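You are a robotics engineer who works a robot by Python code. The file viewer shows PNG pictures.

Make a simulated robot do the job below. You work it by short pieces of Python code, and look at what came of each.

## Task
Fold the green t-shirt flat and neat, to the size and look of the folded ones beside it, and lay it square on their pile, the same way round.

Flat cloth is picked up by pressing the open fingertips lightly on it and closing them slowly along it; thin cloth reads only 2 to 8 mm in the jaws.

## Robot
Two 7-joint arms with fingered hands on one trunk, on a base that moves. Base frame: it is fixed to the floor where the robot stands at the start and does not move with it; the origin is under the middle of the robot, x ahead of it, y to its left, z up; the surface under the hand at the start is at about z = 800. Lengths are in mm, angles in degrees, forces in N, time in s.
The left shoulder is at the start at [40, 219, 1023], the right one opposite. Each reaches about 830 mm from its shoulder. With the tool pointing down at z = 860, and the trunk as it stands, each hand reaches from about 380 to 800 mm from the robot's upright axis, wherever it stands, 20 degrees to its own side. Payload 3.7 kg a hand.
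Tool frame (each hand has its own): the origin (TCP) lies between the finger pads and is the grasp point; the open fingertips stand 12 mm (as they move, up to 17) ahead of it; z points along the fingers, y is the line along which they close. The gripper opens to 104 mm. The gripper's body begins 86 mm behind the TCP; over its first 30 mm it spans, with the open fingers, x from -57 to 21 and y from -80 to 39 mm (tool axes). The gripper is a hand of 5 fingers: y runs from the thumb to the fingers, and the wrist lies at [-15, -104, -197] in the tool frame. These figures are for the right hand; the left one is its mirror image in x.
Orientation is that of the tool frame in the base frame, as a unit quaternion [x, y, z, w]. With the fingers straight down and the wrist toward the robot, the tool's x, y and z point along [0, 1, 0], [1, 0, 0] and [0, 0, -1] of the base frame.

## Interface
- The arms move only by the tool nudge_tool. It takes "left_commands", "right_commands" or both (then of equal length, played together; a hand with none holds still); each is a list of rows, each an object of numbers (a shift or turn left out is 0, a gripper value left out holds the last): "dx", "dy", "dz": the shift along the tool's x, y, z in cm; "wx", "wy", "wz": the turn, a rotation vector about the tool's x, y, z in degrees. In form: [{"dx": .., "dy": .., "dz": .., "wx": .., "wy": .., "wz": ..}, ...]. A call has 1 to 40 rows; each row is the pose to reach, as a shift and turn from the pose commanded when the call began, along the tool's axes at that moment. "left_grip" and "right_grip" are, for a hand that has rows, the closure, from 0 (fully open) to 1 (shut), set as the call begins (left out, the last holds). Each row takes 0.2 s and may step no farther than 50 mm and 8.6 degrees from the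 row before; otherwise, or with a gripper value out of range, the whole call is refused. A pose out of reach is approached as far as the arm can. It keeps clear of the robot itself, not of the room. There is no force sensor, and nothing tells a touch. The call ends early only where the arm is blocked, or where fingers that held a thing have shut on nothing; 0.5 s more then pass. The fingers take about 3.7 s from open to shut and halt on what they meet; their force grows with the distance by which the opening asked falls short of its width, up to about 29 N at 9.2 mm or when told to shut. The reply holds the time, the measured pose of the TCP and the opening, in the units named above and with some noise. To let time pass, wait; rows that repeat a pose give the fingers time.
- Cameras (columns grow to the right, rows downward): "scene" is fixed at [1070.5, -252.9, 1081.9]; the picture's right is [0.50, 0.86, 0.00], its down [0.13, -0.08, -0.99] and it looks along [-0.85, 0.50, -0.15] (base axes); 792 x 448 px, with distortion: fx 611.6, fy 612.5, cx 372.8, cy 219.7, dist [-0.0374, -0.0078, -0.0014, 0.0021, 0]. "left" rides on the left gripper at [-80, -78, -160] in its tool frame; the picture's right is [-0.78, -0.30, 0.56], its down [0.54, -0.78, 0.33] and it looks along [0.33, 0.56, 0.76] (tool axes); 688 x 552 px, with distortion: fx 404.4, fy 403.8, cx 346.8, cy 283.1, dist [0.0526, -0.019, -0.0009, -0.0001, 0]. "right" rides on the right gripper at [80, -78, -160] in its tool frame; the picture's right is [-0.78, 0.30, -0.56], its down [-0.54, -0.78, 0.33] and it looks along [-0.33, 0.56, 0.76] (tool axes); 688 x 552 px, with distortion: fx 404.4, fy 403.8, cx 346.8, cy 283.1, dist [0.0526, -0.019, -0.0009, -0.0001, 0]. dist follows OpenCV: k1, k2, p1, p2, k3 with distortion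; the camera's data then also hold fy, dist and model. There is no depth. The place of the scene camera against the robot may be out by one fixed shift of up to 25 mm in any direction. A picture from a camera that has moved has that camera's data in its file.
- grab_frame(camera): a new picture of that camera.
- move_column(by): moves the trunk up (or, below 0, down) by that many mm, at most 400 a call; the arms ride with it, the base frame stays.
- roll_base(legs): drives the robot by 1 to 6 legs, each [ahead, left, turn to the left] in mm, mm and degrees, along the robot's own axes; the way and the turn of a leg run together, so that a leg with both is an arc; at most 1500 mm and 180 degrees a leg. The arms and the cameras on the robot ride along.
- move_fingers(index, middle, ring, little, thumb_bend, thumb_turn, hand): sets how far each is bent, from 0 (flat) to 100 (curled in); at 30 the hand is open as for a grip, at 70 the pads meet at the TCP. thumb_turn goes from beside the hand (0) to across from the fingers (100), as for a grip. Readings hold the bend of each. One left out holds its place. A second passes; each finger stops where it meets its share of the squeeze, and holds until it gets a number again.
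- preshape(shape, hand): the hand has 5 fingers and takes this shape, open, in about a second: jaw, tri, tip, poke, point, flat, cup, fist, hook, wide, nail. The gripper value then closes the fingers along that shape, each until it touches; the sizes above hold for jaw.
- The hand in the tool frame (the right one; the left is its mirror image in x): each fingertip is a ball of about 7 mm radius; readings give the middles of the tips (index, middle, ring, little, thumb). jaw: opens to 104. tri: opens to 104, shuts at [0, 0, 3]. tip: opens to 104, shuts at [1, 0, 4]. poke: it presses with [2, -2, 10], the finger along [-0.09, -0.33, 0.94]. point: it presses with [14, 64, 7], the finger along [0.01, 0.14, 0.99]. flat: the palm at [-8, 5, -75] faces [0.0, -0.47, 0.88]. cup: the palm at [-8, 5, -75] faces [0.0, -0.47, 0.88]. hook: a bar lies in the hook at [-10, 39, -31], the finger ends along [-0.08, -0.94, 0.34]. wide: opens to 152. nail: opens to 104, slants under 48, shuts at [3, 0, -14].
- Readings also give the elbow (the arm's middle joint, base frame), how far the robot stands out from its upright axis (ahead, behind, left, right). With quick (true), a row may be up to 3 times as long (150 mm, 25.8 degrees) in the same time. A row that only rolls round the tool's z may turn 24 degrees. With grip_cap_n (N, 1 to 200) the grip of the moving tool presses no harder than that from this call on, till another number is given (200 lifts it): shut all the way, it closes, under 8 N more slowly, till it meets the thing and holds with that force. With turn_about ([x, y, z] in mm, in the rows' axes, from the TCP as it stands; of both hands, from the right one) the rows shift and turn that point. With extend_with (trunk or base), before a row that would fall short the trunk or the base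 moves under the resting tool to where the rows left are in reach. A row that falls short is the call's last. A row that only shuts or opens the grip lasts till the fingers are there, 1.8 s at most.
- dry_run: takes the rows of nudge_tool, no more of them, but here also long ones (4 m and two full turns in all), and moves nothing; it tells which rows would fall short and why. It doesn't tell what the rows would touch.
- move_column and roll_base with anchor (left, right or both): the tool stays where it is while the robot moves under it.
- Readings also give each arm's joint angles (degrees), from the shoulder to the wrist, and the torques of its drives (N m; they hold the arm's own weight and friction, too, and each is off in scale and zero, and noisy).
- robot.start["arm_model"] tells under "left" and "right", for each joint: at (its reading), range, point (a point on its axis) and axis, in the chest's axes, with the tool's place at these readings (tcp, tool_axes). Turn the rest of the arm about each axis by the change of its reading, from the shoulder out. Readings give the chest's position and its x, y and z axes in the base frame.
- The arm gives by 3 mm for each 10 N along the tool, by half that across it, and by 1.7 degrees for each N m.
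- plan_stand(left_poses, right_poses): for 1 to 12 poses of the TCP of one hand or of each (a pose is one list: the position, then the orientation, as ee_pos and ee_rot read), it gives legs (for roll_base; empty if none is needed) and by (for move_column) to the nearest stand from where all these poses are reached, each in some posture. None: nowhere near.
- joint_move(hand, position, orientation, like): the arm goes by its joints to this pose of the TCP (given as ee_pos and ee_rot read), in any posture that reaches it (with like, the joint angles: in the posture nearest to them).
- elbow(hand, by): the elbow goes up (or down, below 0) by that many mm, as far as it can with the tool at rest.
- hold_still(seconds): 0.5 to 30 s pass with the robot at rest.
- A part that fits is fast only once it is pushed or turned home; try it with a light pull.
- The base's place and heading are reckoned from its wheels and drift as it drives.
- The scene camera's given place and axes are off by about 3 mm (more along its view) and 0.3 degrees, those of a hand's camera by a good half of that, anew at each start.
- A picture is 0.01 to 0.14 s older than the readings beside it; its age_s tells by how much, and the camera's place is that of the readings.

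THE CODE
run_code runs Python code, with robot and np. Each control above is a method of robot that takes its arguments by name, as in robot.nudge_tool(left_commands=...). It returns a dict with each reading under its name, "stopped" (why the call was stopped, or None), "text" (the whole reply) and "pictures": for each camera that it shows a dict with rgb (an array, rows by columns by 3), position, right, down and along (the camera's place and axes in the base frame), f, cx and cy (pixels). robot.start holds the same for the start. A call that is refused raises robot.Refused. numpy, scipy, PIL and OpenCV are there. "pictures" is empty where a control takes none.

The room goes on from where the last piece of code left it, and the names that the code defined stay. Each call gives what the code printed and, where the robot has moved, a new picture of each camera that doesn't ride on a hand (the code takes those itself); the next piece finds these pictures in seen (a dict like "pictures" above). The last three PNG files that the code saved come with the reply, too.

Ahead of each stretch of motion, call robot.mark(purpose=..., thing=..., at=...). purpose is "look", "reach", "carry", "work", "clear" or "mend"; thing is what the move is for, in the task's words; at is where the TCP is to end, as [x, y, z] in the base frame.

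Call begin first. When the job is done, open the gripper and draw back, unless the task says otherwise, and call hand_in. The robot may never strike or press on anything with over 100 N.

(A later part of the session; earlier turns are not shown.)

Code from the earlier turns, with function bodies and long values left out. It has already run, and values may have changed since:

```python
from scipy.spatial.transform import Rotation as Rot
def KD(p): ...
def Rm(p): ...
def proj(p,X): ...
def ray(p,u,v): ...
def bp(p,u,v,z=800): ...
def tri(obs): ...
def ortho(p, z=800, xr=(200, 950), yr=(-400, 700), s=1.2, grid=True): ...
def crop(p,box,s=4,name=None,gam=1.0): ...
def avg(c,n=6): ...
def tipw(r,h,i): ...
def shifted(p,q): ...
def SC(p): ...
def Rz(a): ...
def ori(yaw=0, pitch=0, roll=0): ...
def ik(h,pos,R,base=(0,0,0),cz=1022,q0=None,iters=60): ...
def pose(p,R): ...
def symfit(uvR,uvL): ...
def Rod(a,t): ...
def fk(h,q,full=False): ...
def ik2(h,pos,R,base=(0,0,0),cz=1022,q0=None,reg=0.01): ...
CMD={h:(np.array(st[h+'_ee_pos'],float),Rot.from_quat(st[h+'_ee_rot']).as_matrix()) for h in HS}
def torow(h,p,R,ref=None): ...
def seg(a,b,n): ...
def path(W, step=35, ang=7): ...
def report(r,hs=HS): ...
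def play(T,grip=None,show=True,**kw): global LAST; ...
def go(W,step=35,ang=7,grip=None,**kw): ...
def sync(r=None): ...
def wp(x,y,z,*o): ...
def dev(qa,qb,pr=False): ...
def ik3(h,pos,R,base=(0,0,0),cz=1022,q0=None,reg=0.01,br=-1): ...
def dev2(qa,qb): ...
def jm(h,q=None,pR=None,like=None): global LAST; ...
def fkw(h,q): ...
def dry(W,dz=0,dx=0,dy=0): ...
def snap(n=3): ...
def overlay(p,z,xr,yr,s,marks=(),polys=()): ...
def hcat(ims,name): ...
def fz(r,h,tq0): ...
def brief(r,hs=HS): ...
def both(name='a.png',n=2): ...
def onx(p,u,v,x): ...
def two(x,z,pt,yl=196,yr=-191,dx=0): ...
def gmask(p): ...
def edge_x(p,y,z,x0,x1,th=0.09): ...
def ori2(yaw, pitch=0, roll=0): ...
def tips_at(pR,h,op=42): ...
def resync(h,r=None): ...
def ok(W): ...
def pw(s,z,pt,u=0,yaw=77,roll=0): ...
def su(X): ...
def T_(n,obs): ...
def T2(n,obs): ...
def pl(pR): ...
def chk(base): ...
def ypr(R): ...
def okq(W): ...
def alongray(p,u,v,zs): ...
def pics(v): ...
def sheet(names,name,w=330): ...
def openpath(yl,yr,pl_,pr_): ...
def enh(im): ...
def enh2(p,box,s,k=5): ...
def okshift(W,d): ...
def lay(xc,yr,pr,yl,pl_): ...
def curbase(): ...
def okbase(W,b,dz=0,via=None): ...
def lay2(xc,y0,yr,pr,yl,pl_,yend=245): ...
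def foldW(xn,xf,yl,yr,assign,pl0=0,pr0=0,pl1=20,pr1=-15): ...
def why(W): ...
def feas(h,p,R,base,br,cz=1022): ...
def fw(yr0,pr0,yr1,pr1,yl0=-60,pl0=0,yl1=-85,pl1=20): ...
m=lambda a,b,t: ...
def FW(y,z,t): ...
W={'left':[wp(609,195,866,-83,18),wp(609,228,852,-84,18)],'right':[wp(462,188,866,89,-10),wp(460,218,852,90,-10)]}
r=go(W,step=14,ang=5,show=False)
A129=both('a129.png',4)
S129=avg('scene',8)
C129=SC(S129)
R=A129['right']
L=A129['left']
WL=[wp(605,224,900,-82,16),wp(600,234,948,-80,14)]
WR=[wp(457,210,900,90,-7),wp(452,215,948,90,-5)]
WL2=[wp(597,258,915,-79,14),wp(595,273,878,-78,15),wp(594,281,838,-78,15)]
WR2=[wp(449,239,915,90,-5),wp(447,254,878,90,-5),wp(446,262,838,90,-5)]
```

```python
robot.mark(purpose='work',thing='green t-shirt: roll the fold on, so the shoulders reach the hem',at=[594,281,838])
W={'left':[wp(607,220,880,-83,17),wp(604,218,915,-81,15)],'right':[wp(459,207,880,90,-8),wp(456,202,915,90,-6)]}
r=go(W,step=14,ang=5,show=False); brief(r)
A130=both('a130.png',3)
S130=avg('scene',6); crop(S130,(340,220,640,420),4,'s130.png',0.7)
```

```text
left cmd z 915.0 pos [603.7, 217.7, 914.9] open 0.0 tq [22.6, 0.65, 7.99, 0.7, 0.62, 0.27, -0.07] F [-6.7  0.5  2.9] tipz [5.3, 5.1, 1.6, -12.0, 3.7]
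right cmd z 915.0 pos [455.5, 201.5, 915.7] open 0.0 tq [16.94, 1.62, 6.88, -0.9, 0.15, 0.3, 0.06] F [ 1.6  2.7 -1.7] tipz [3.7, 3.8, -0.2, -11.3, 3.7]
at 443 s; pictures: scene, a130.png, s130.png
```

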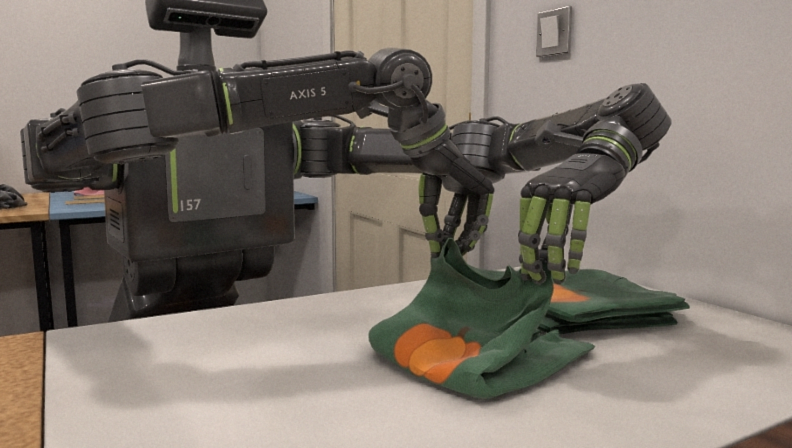

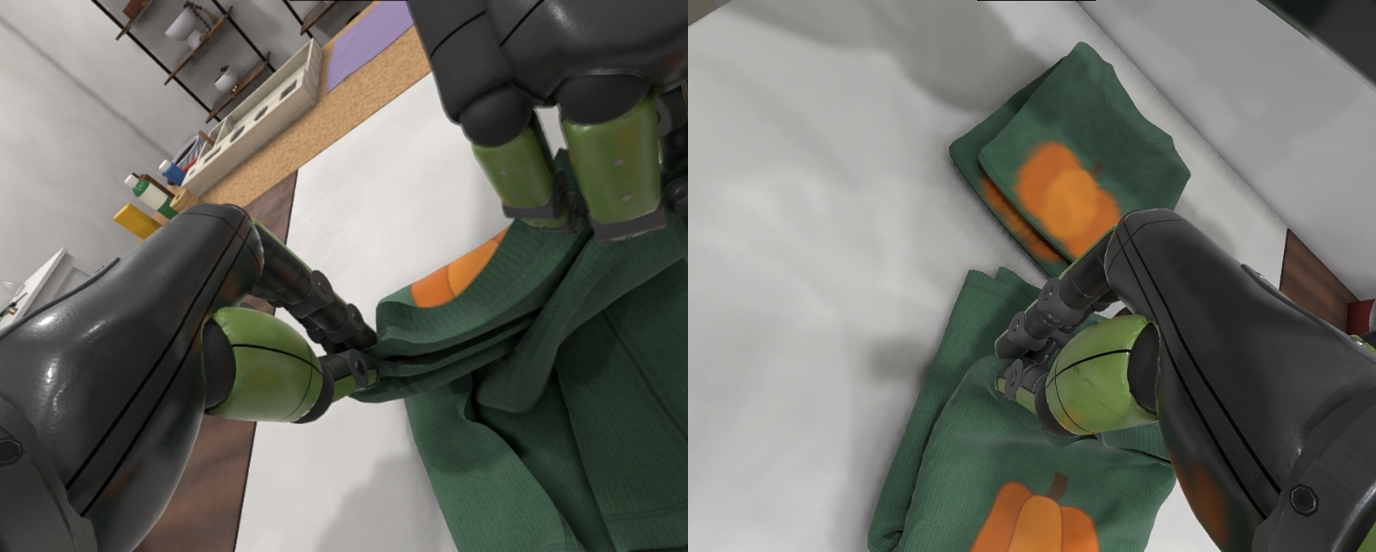

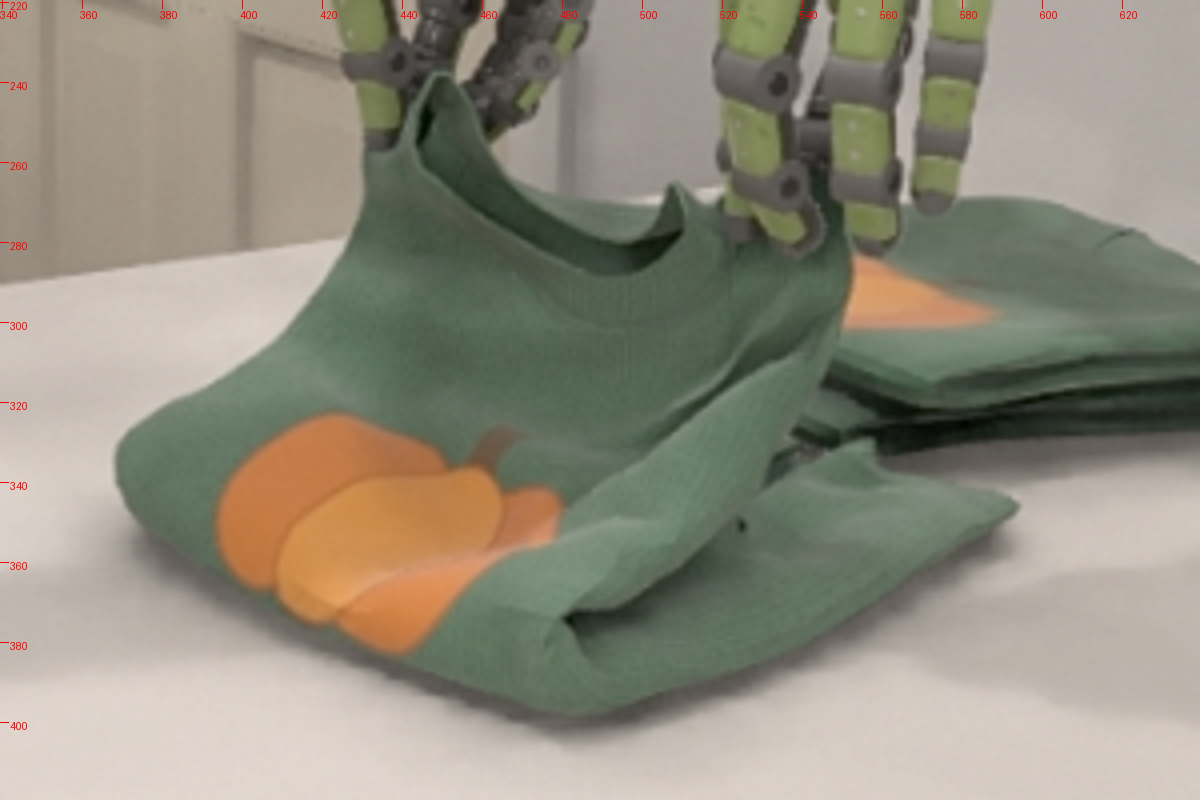

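```python
W={'left':[wp(602,226,952,-82,12)],'right':[wp(452,208,950,90,-5)]}
r=go(W,step=12,ang=5,show=False); brief(r)
A131=both('a131.png',3)
S131=avg('scene',6); crop(S131,(340,200,640,420),4,'s131.png',0.7)
C131=SC(S131); R=A131['right']
```

```text
left cmd z 952.0 pos [602.2, 226.3, 951.9] open 0.0 tq [22.84, 0.36, 7.21, 0.97, 0.57, 0.25, -0.06] F [-6.8  0.1  2.3] tipz [5.3, 5.1, 1.6, -12.0, 3.7]
right cmd z 950.0 pos [451.6, 207.8, 950.3] open 0.0 tq [16.46, 1.9, 6.36, -1.33, 0.24, 0.3, -0.03] F [ 2.7  2.7 -2.6] tipz [3.7, 3.8, -0.2, -11.3, 3.7]
at 444 s; pictures: scene, a131.png, s131.png
```

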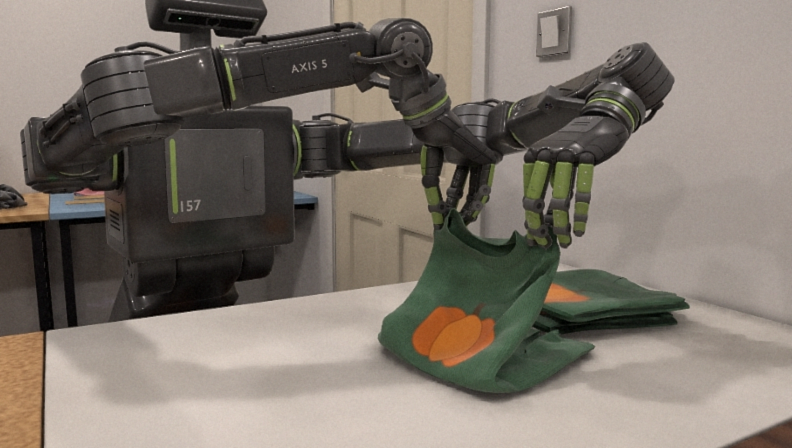

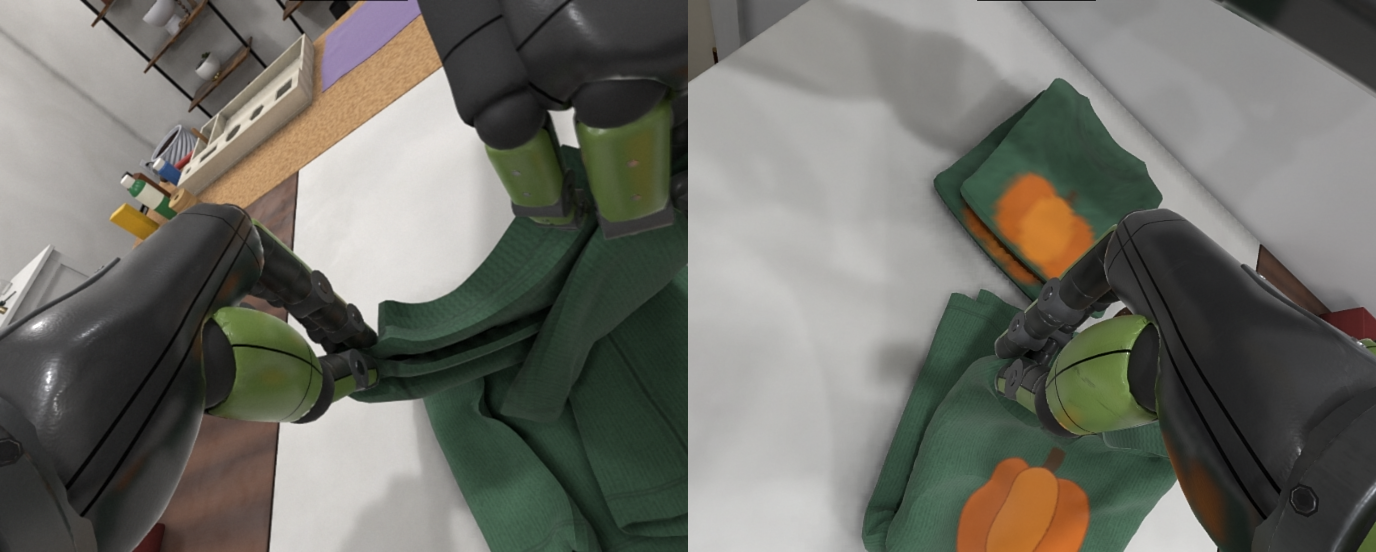

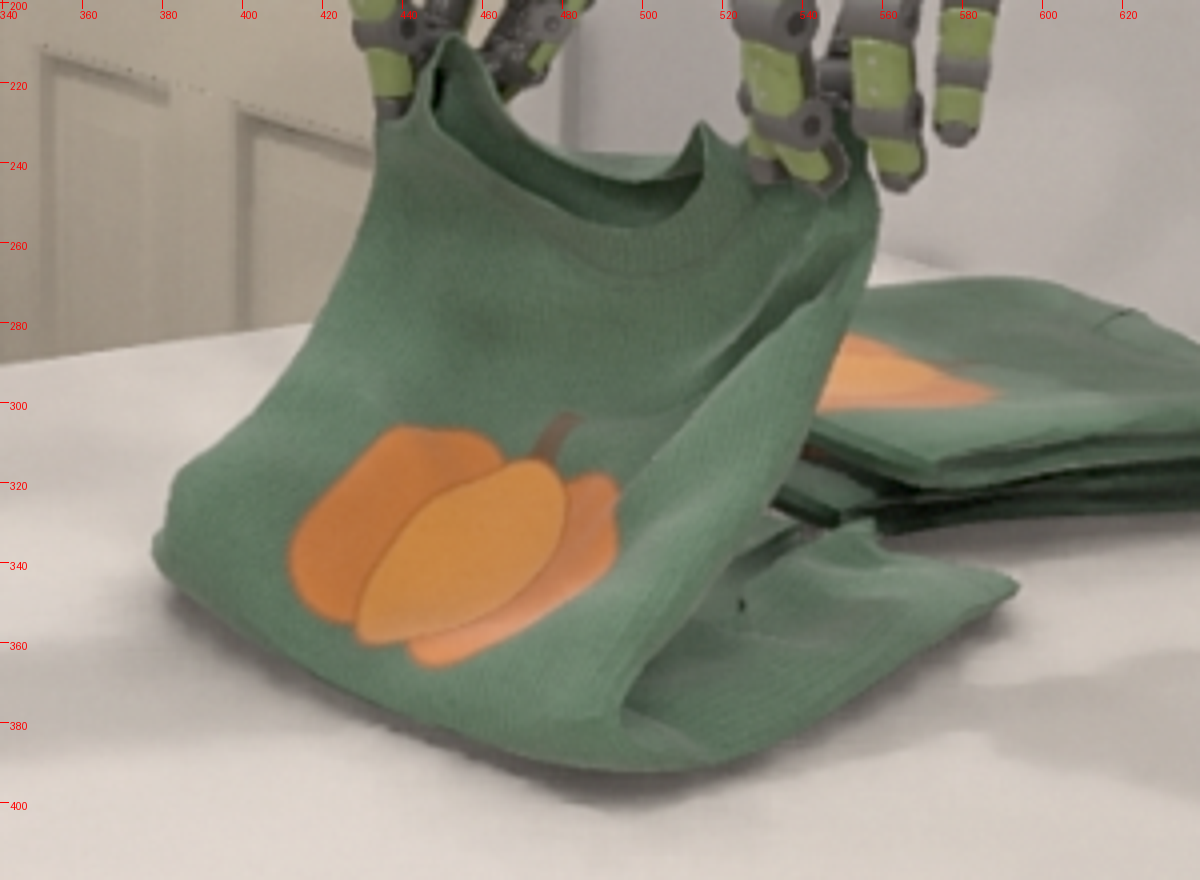

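```python
W={'left':[wp(600,256,920,-81,14),wp(598,272,882,-80,15)],'right':[wp(449,238,918,90,-5),wp(447,254,881,90,-5)]}
print(why(W))
r=go(W,step=16,ang=5,show=False); brief(r)
A132=both('a132.png',3)
S132=avg('scene',6); crop(S132,(340,220,660,420),4,'s132.png',0.7)
```

```text
OK
left cmd z 882.0 pos [598.5, 272.4, 882.0] open 0.0 tq [20.88, 1.33, 7.41, 1.28, 0.72, 0.34, -0.08] F [-7.8  0.2  1.2] tipz [5.3, 5.1, 1.6, -12.0, 3.7]
right cmd z 881.0 pos [447.4, 253.9, 881.2] open 0.0 tq [16.05, 1.88, 5.93, -0.87, 0.05, 0.51, 0.08] F [ 2.6  3.5 -4.5] tipz [3.7, 3.8, -0.2, -11.3, 3.7]
at 446 s; pictures: scene, a132.png, s132.png
```

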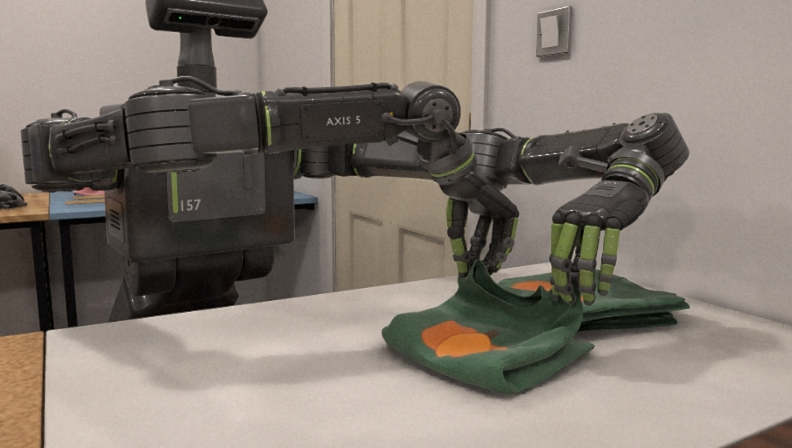

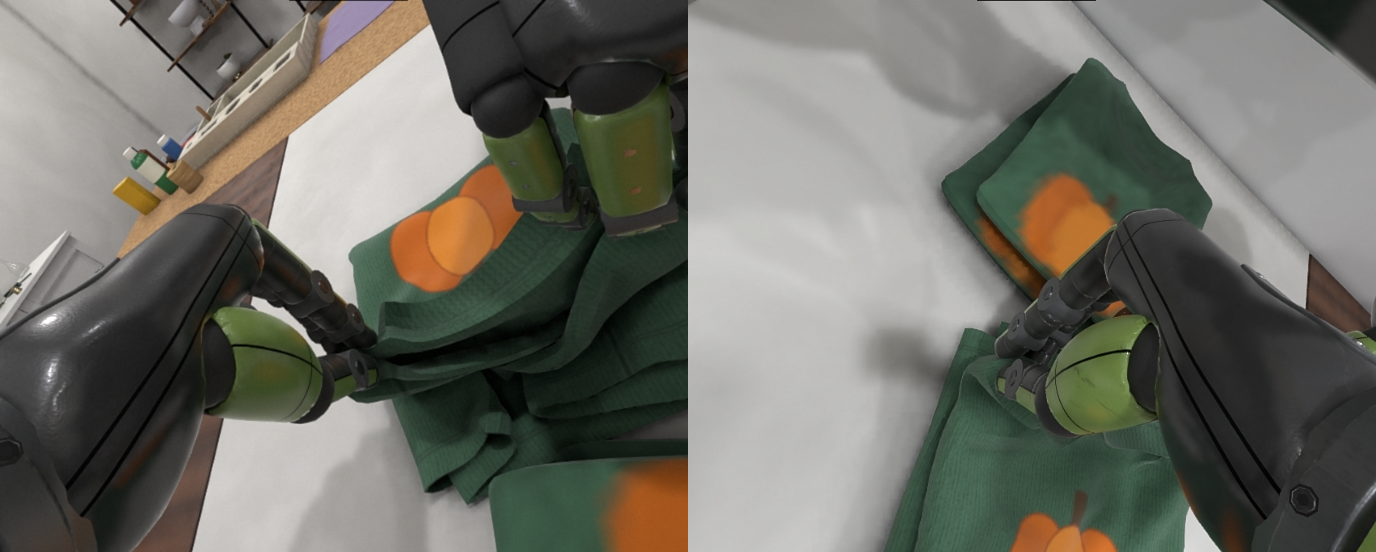

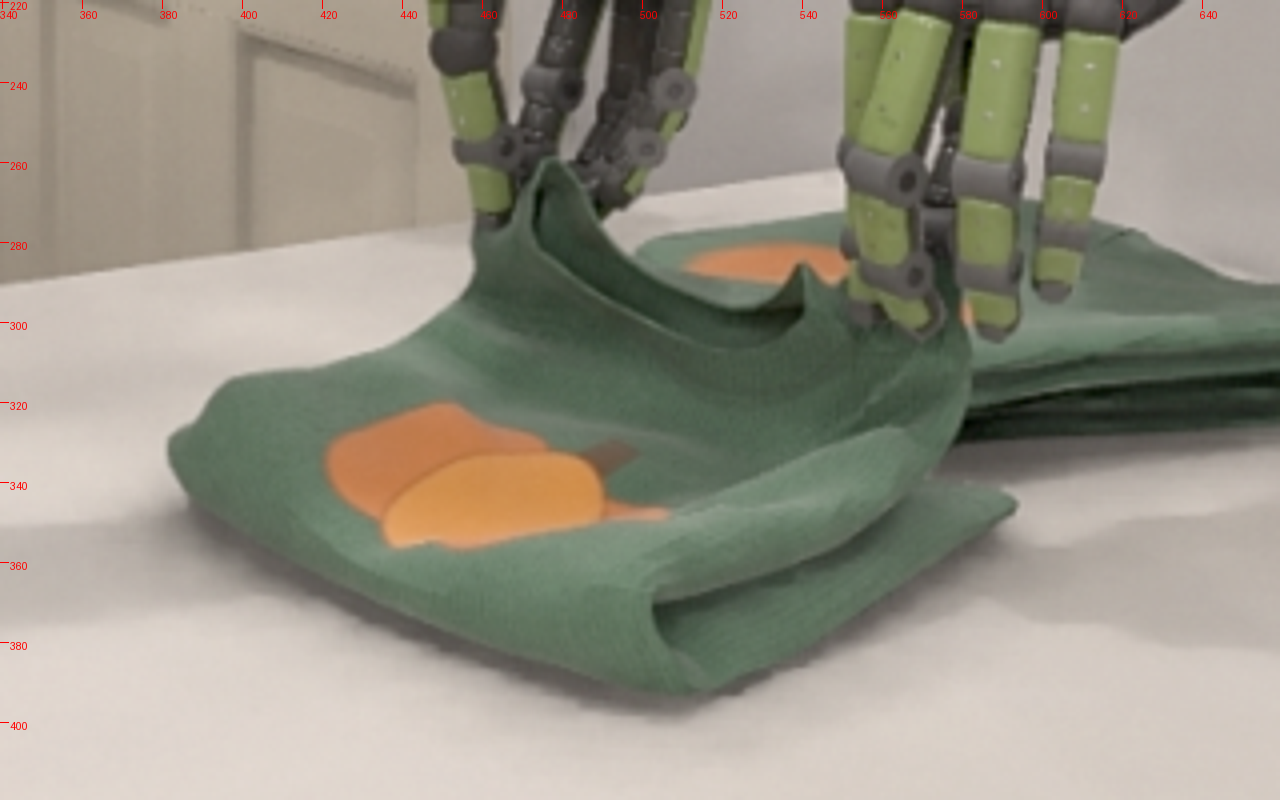

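```python
C132=SC(S132); R=A132['right']; L=A132['left']
print('fold scene',[bp(C132,*uv,z).round(0).tolist() for uv,z in [((388,345),808),((440,372),808),((500,392),806)]])
print('fold L silhouette',[bp(L,*uv,z).round(0).tolist() for uv in [(355,246),(440,195),(485,160)] for z in (830,840)])
print('far hem',[bp(L,*uv,z).round(0).tolist() for uv,z in [((426,491),812),((468,502),805),((515,438),820)]],tri([(L,426,491),(C132,594,346)]))
print('near hem',bp(R,966-688,329,808).round(0),'near edges',[bp(R,*uv,810).round(0).tolist() for uv in [(930-688,430),(888-688,548)]],'top',[bp(R,*uv,832).round(0).tolist() for uv in [(940-688,440),(920-688,548)]])
print('pile corner',bp(L,490,485,832).round(0))
print('print',[bp(R,*uv,838).round(0).tolist() for uv in [(1080-688,497),(1010-688,545),(1117-688,548)]],[bp(L,*uv,838).round(0).tolist() for uv in [(391,245),(437,203),(425,290),(495,168)]])
```

```text
fold scene [[476.0, 111.0, 808.0], [571.0, 119.0, 808.0], [637.0, 145.0, 806.0]]
fold L silhouette [[635.0, 125.0, 830.0], [628.0, 138.0, 840.0], [556.0, 122.0, 830.0], [553.0, 136.0, 840.0], [518.0, 113.0, 830.0], [517.0, 127.0, 840.0]]
far hem [[607.0, 313.0, 812.0], [589.0, 319.0, 805.0], [554.0, 301.0, 820.0]] (array([608.60671168, 313.76830612, 811.72893459]), [array([-1.9,  2.6]), array([-1.4,  0.1])])
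near hem [434. 277. 808.] near edges [[442.0, 215.0, 810.0], [449.0, 159.0, 810.0]] top [[442.0, 210.0, 832.0], [456.0, 166.0, 832.0]]
pile corner [566. 321. 832.]
print [[532.0, 215.0, 838.0], [498.0, 180.0, 838.0], [567.0, 199.0, 838.0]] [[597.0, 156.0, 838.0], [557.0, 139.0, 838.0], [577.0, 210.0, 838.0], [514.0, 137.0, 838.0]]
at 446 s; pictures: none, as the robot has not moved
```

```python
W={'left':[wp(597,276,860,-80,17),wp(596,279,840,-80,20)],'right':[wp(446,257,860,90,-7),wp(445,260,840,90,-10)]}
print(why(W))
r=go(W,step=9,ang=5,show=False); brief(r)
A133=both('a133.png',3)
S133=avg('scene',6); crop(S133,(340,240,660,420),4,'s133.png',0.7)
```

```text
OK
left cmd z 840.0 pos [596.6, 279.1, 839.8] open 0.0 tq [21.0, 1.28, 6.48, 1.53, 0.62, 0.11, -0.08] F [-8.7  0.1  1.8] tipz [5.3, 5.1, 1.6, -12.0, 3.7]
right cmd z 840.0 pos [445.1, 260.1, 840.3] open 0.0 tq [16.54, 2.02, 5.59, -0.51, 0.1, 0.28, 0.03] F [ 1.6  2.2 -4.4] tipz [3.7, 3.8, -0.2, -11.3, 3.7]
at 448 s; pictures: scene, a133.png, s133.png
```

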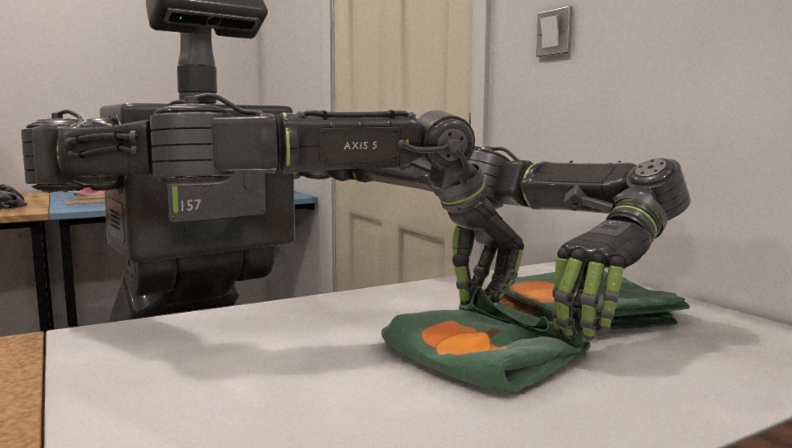

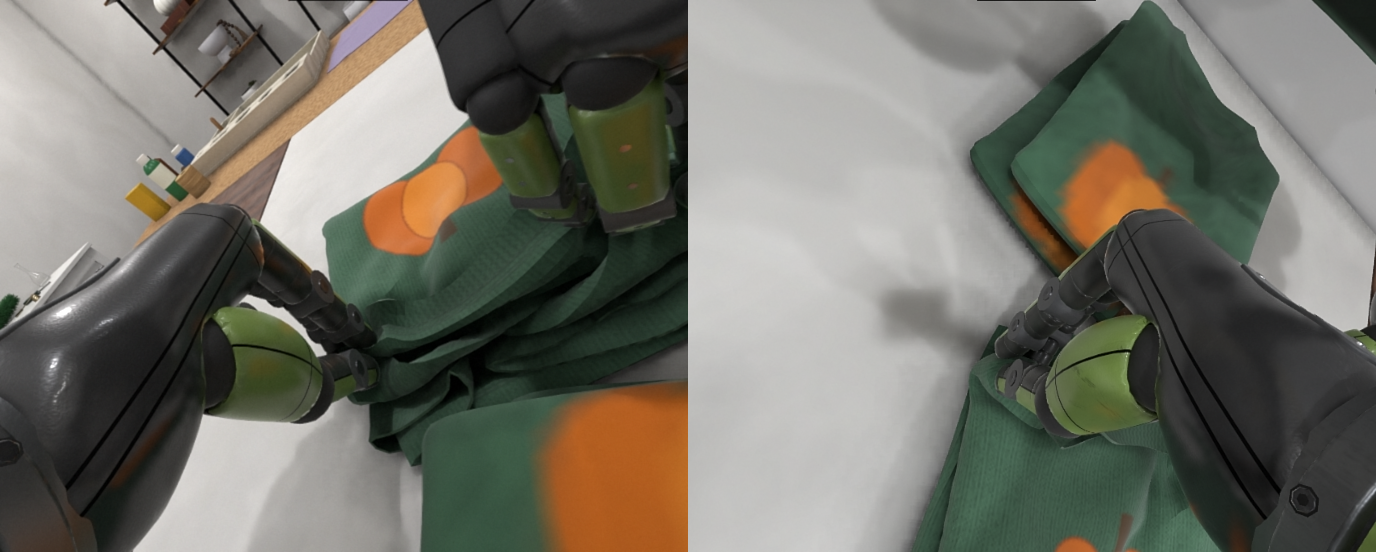

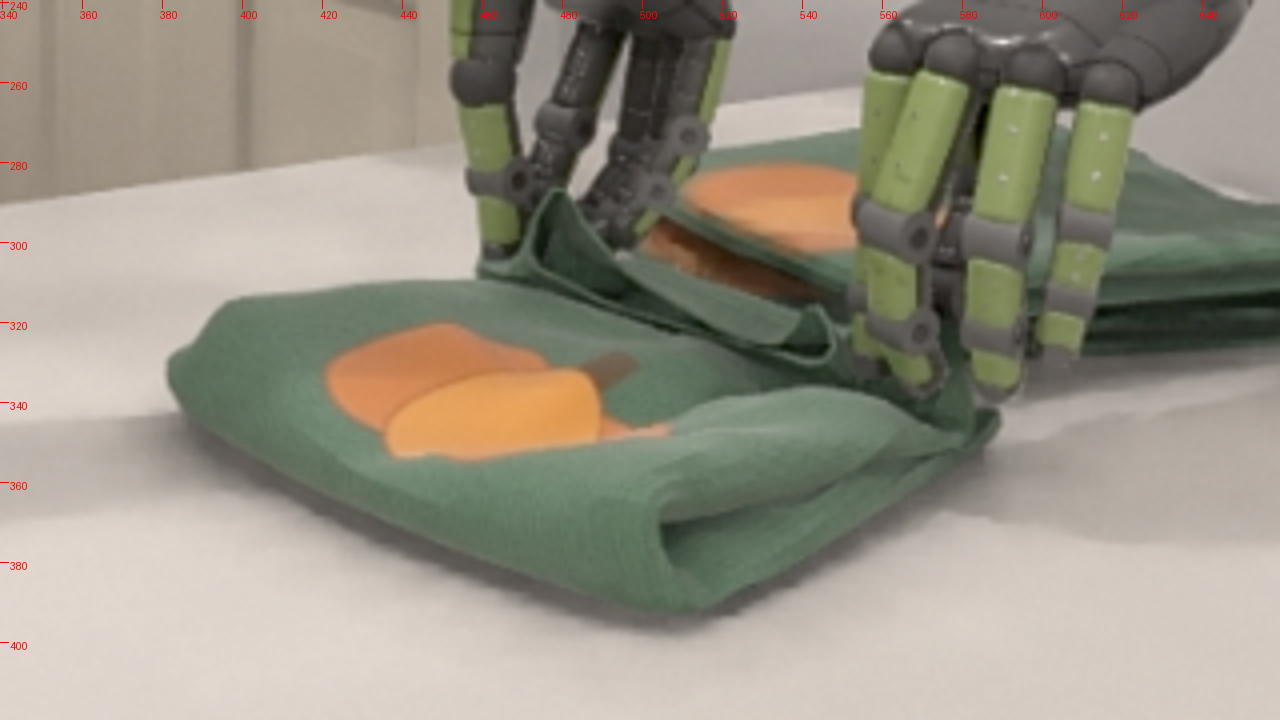

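```python
W={'left':[wp(595,293,842,-80,20)],'right':[wp(444,275,841,90,-10)]}
T={'left':[wp(595,293+0.7*i,842+1.6*i,-80,20-i) for i in range(1,7)],'right':[wp(444,275+0.5*i,841+1.6*i,90,-10+0.5*i) for i in range(1,7)]}
print(why({h:W[h]+T[h] for h in W}))
```

```text
OK
at 448 s; pictures: scene
```

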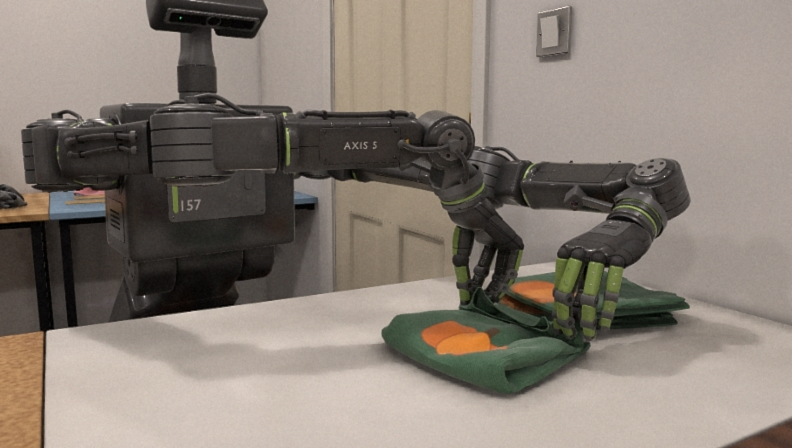

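```python
r=go(W,step=7,show=False)
r=play(T,grip=0.7,show=False); brief(r)
A134=both('a134.png',3)
S134=avg('scene',6); crop(S134,(340,240,660,420),4,'s134.png',0.7)
```

```text
left cmd z 851.6 pos [595.4, 297.4, 851.4] open 31.9 tq [21.88, 0.99, 6.78, 0.96, 0.65, 0.07, -0.09] F [-7.5 -0.   2.5] tipz [4.2, 3.4, 1.0, -12.6, 2.9]
right cmd z 850.6 pos [444.1, 277.9, 850.9] open 31.2 tq [16.8, 0.93, 5.45, -0.84, 0.07, 0.35, 0.04] F [ 2.2  4.4 -4.8] tipz [4.1, 4.1, 0.2, -11.8, 2.6]
at 451 s; pictures: scene, a134.png, s134.png
```

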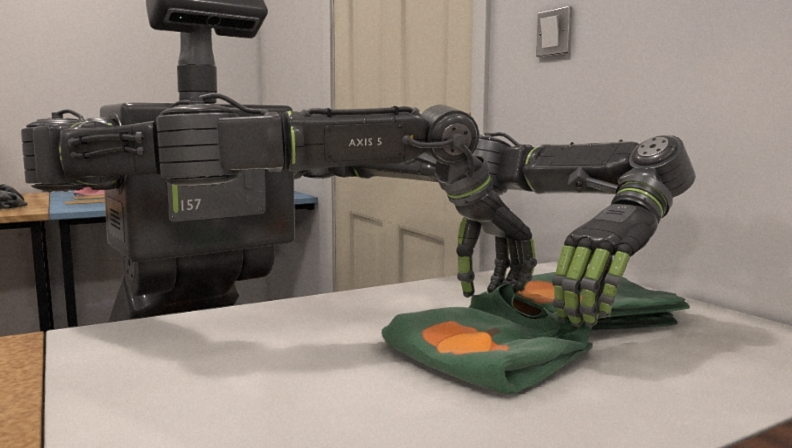

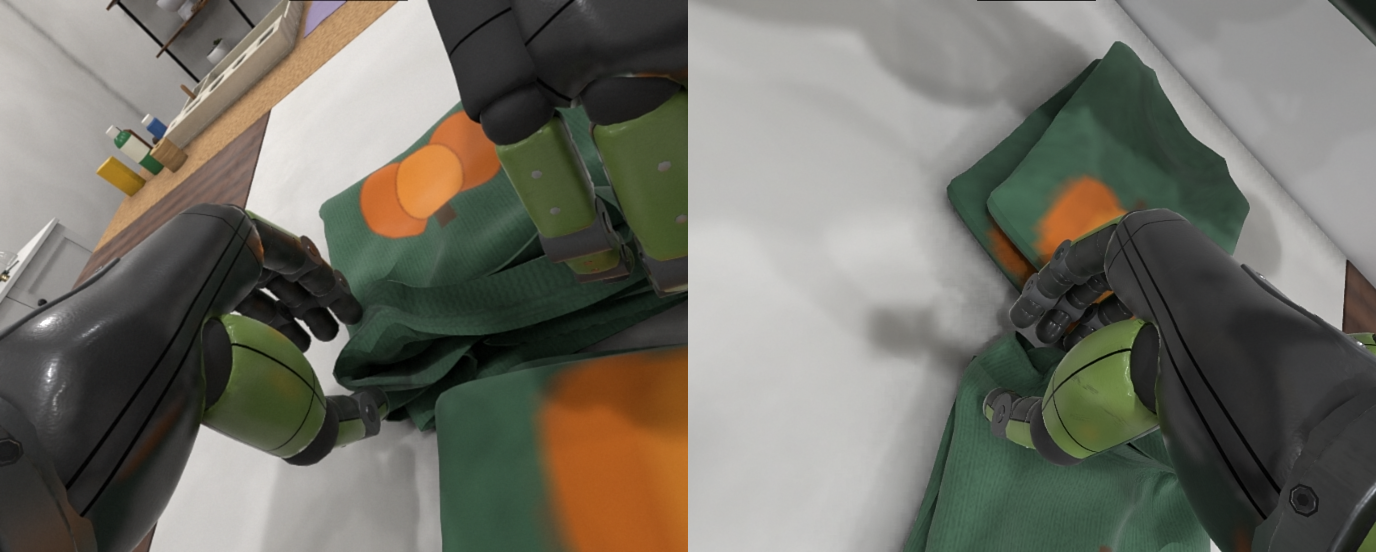

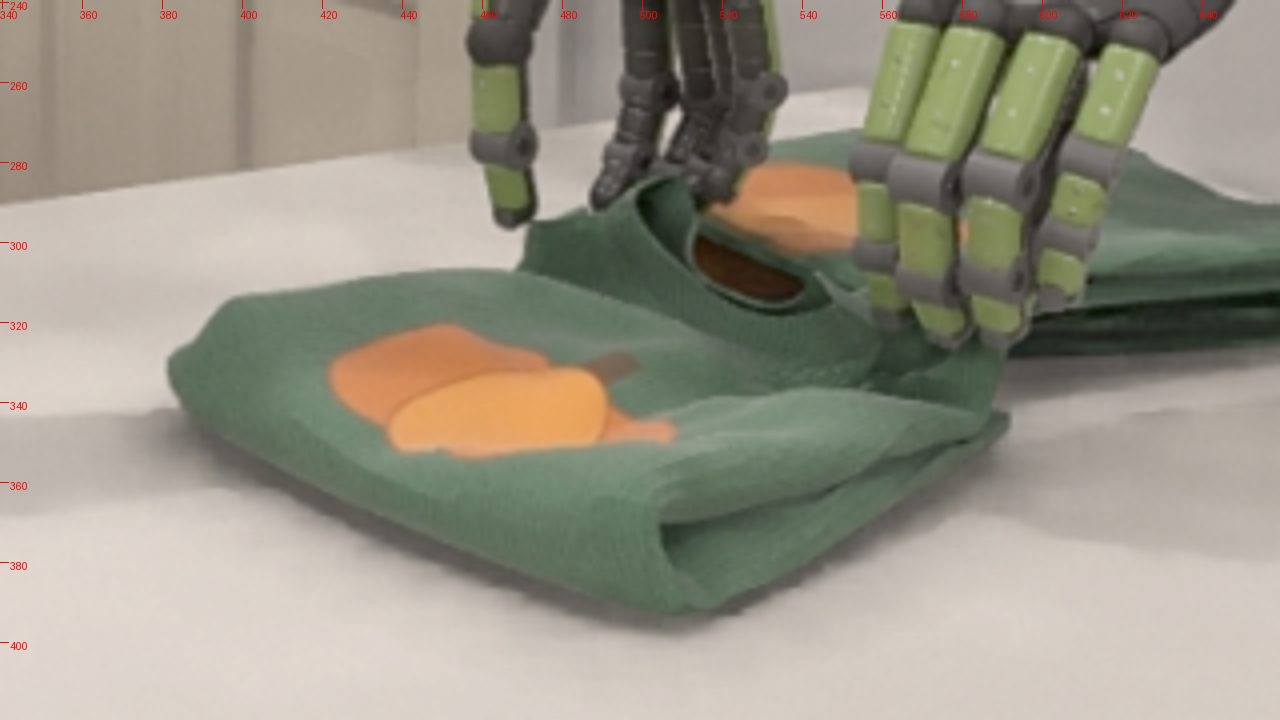

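```python
robot.mark(purpose='clear',thing='green t-shirt',at=[560,370,960])
W={'left':[wp(596,304,875,-80,12),wp(592,320,915,-70,8),wp(560,370,960,-35,0)],'right':[wp(444,283,872,90,-6),wp(450,262,915,85,-3),wp(500,170,960,70,0)]}
print(why(W))
```

```text
OK
at 451 s; pictures: scene
```

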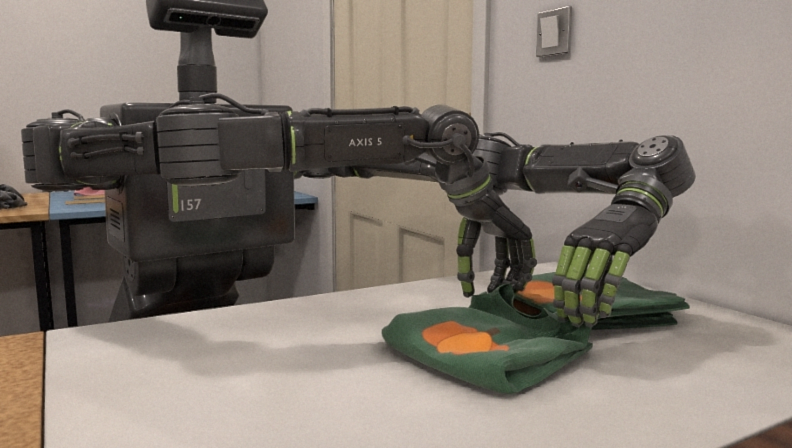

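```python
b=(32,36,42)
def rep(nm,h,pR,b=b,cz=1022):
    q,e,pts=feas(h,*pR,b,-1,cz); print(nm,'err',round(e,1),'q',q.round(0).tolist(),'elbow',pts[3].round(0).tolist(),'wrist',pts[5].round(0).tolist())
for yl in (7,20): rep(f'L pinch {yl}','left',wp(445,257,820,yl,0))
for yr in (30,45,60): rep(f'R pinch {yr}','right',wp(600,295,820,yr,0))
for yl in (0,10): rep(f'L hang {yl}','left',wp(420,400,1030,yl,0))
for yr in (26,40): rep(f'R hang {yr}','right',wp(570,380,1040,yr,0))
for yl in (-12,0): rep(f'L end {yl}','left',pw(150,862,0,-75,yl,0))
for yr in (15,26,40):
    for p in (0,10): rep(f'R end {yr} {p}','right',pw(170,862,p,78,yr,0))
```

```text
L pinch 7 err 0.0 q [102.0, 8.0, -104.0, 100.0, 65.0, -58.0, 68.0] elbow [130.0, 454.0, 1083.0] wrist [340.0, 259.0, 1017.0]
L pinch 20 err 0.0 q [103.0, 5.0, -104.0, 99.0, 63.0, -66.0, 83.0] elbow [143.0, 439.0, 1089.0] wrist [342.0, 235.0, 1017.0]
R pinch 30 err 0.0 q [104.0, 37.0, -112.0, 93.0, 64.0, -64.0, 77.0] elbow [519.0, -57.0, 1081.0] wrist [517.0, 230.0, 1017.0]
R pinch 45 err 0.0 q [104.0, 41.0, -111.0, 93.0, 68.0, -55.0, 59.0] elbow [522.0, -77.0, 1076.0] wrist [537.0, 210.0, 1017.0]
R pinch 60 err 0.0 q [102.0, 43.0, -109.0, 90.0, 78.0, -47.0, 37.0] elbow [523.0, -90.0, 1069.0] wrist [561.0, 197.0, 1017.0]
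L hang 0 err 0.0 q [116.0, 24.0, -91.0, 82.0, 101.0, -68.0, 19.0] elbow [41.0, 487.0, 1154.0] wrist [316.0, 415.0, 1227.0]
L hang 10 err 0.0 q [119.0, 23.0, -94.0, 84.0, 97.0, -68.0, 33.0] elbow [40.0, 481.0, 1168.0] wrist [315.0, 397.0, 1227.0]
R hang 26 err 0.0 q [122.0, 15.0, -106.0, 61.0, 88.0, -80.0, 61.0] elbow [449.0, 34.0, 1182.0] wrist [483.0, 321.0, 1237.0]
R hang 40 err 0.0 q [120.0, 19.0, -103.0, 64.0, 90.0, -75.0, 47.0] elbow [463.0, 17.0, 1175.0] wrist [500.0, 301.0, 1237.0]
L end -12 err 0.0 q [95.0, 30.0, -92.0, 73.0, 102.0, -56.0, -13.0] elbow [34.0, 520.0, 1047.0] wrist [327.0, 536.0, 1059.0]
L end 0 err 0.0 q [99.0, 30.0, -98.0, 78.0, 95.0, -51.0, 7.0] elbow [28.0, 521.0, 1065.0] wrist [322.0, 514.0, 1059.0]
R end 15 0 err 0.0 q [97.0, -14.0, -112.0, 16.0, 83.0, -70.0, 62.0] elbow [370.0, 173.0, 1052.0] wrist [483.0, 444.0, 1059.0]
R end 15 10 err 0.0 q [101.0, -7.0, -116.0, 40.0, 71.0, -69.0, 82.0] elbow [402.0, 148.0, 1073.0] wrist [451.0, 436.0, 1038.0]
R end 26 0 err 0.0 q [99.0, -6.0, -111.0, 31.0, 82.0, -65.0, 58.0] elbow [407.0, 146.0, 1067.0] wrist [492.0, 426.0, 1059.0]
R end 26 10 err 0.0 q [102.0, -0.0, -114.0, 49.0, 69.0, -62.0, 77.0] elbow [428.0, 124.0, 1080.0] wrist [463.0, 412.0, 1038.0]
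R end 40 0 err 0.0 q [99.0, 0.0, -108.0, 38.0, 84.0, -59.0, 46.0] elbow [430.0, 125.0, 1069.0] wrist [509.0, 407.0, 1059.0]
R end 40 10 err 0.0 q [100.0, 7.0, -109.0, 56.0, 67.0, -54.0, 65.0] elbow [454.0, 96.0, 1074.0] wrist [484.0, 386.0, 1038.0]
at 451 s; pictures: none, as the robot has not moved
```

```python
W={'left':[wp(596,304,875,-80,12),wp(590,335,920,-65,7),wp(520,385,955,-25,0),wp(430,300,950,5,0)],
   'right':[wp(444,283,872,90,-6),wp(455,240,920,82,-3),wp(530,165,955,60,0),wp(580,215,950,45,0)]}
print(why(W))
robot.mark(purpose='reach',thing='green t-shirt: both sides of the folded shirt',at=[445,257,820])
r=go({h:W[h][:3] for h in W},step=[12,25,30],ang=7,grip=0.5,show=False)
A135=both('a135.png',3)
S135=avg('scene',6); crop(S135,(340,240,700,420),3.6,'s135.png',0.7)
hcat([overlay(A135['left'],830,(380,700),(60,400),2),overlay(A135['right'],830,(380,700),(60,400),2)],'o135.png')
```

```text
OK
at 454 s; pictures: scene, a135.png, s135.png, o135.png
```

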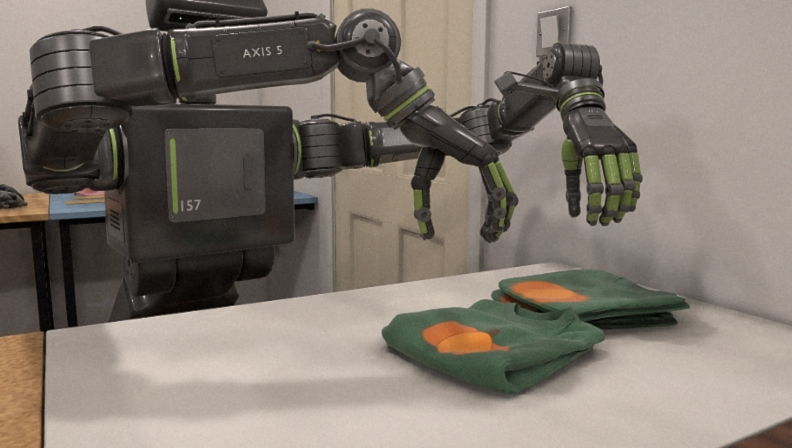

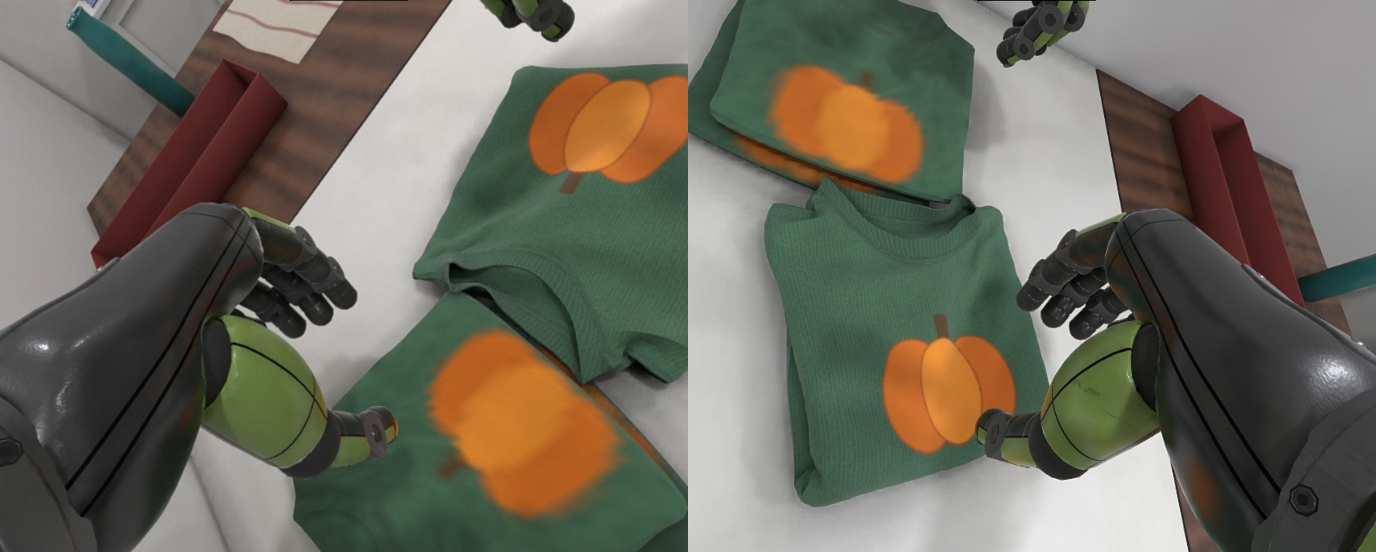

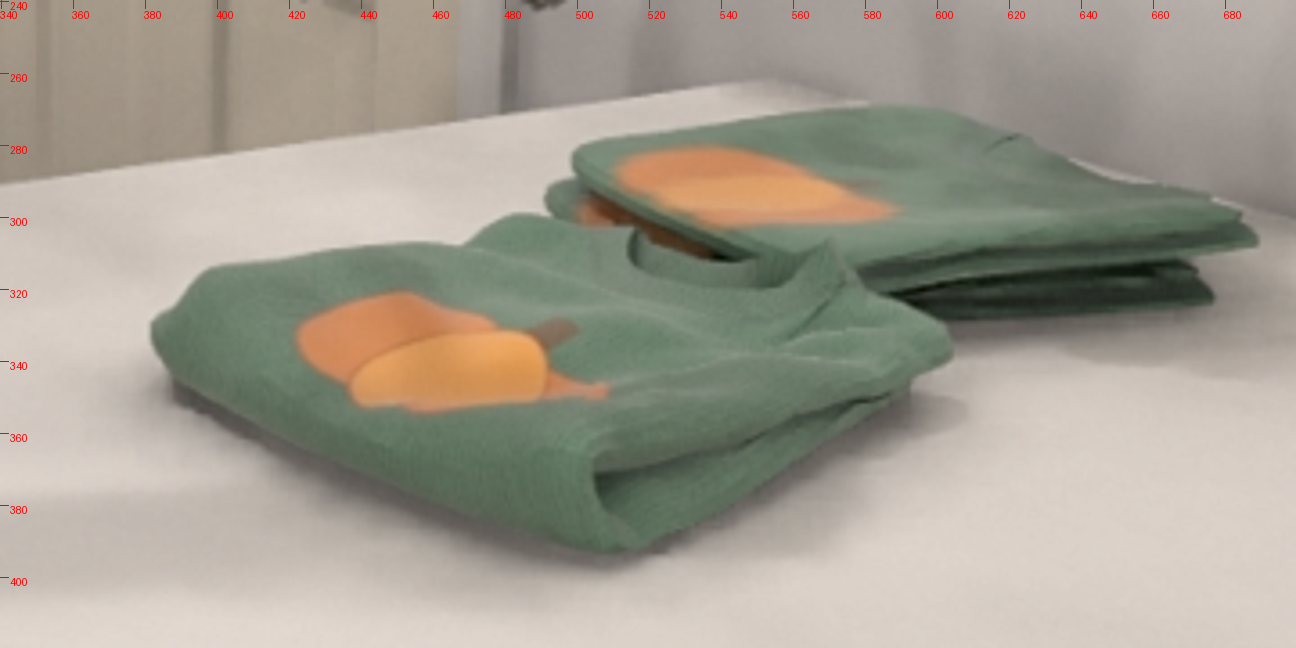

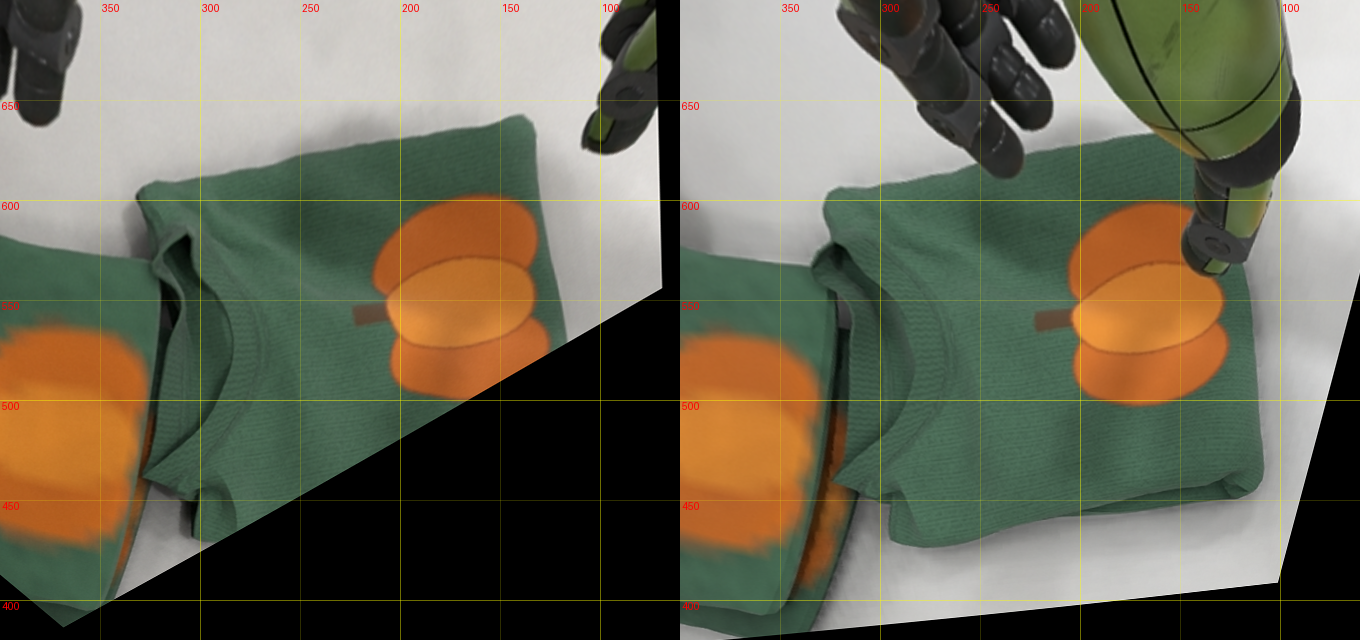

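```python
for bb in [(18,18,18),(26,28,30),(32,36,42)]:
    print(bb,okbase({h:[CMD[h]] for h in ('left','right')},bb))
B2={'left':[wp(430,290,930,10,10),wp(432,260,822,12,16),wp(432,260,880,12,16)],'right':[wp(600,240,930,40,-8),wp(606,290,822,30,-16),wp(606,290,880,30,-16)]}
print(okbase(B2,(32,36,42)))
```

```text
(18, 18, 18) OK
(26, 28, 30) OK
(32, 36, 42) OK
OK
at 454 s; pictures: scene
```

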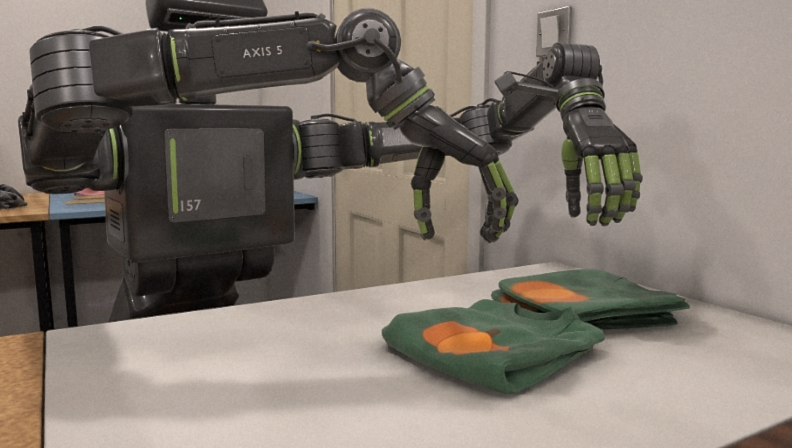

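```python
r=robot.roll_base(legs=[[37,18,36.4]],anchor='both'); LAST=r
print(r['stopped'],r['robot x, y, heading'],r['left_ee_pos'],r['right_ee_pos'],r['chest position'],r['left_joint angles'],r['right_joint angles'],r['left_elbow'],r['right_elbow'])
for h in ('left','right'):
    Rm=Rot.from_quat(r[h+'_ee_rot']).as_matrix(); print(h,ypr(Rm),CMD[h][0])
A136=both('a136.png',4)
hcat([overlay(A136['left'],830,(380,700),(60,400),2),overlay(A136['right'],830,(380,700),(60,400),2)],'o136.png')
```

```text
None [31.1, 33.3, 42.4] [516.0, 388.6, 955.0] [528.6, 168.8, 955.7] [34.8, 33.4, 1024.0] [98.7, 4.8, -78.0, 49.2, 102.1, -70.5, -22.0] [117.1, 65.4, -96.1, 117.6, 87.0, -70.5, 36.8] [140.0, 439.0, 1077.0] [498.1, -217.1, 1090.8]
left [-24.1   0.1  -0.2] [520. 385. 955.]
right [60.7  0.3  0.2] [530. 165. 955.]
Traceback (most recent call last):
  File "code236", line 7, in <module>
    hcat([overlay(A136['left'],830,(380,700),(60,400),2),overlay(A136['right'],830,(380,700),(60,400),2)],'o136.png')
          ~~~~~~~^^^^^^^^^^^^^^^^^^^^^^^^^^^^^^^^^^^^^^^
  File "code21", line 7, in overlay
    im=ortho(p,z,xr,yr,s); d=ImageDraw.Draw(im)
  File "code2", line 31, in ortho
    Y,X=np.meshgrid(ys,xs); uv=proj(p,np.stack([X,Y,np.full_like(X,z)],-1)).astype(np.float32)
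                               ~~~~^^^^^^^^^^^^^^^^^^^^^^^^^^^^^^^^^^^^^^^^
  File "code2", line 10, in proj
    c=(X-p['position'])@Rm(p).T
                        ~~^^^
TypeError: 'numpy.ndarray' object is not callable
at 460 s; pictures: scene, a136.png
```

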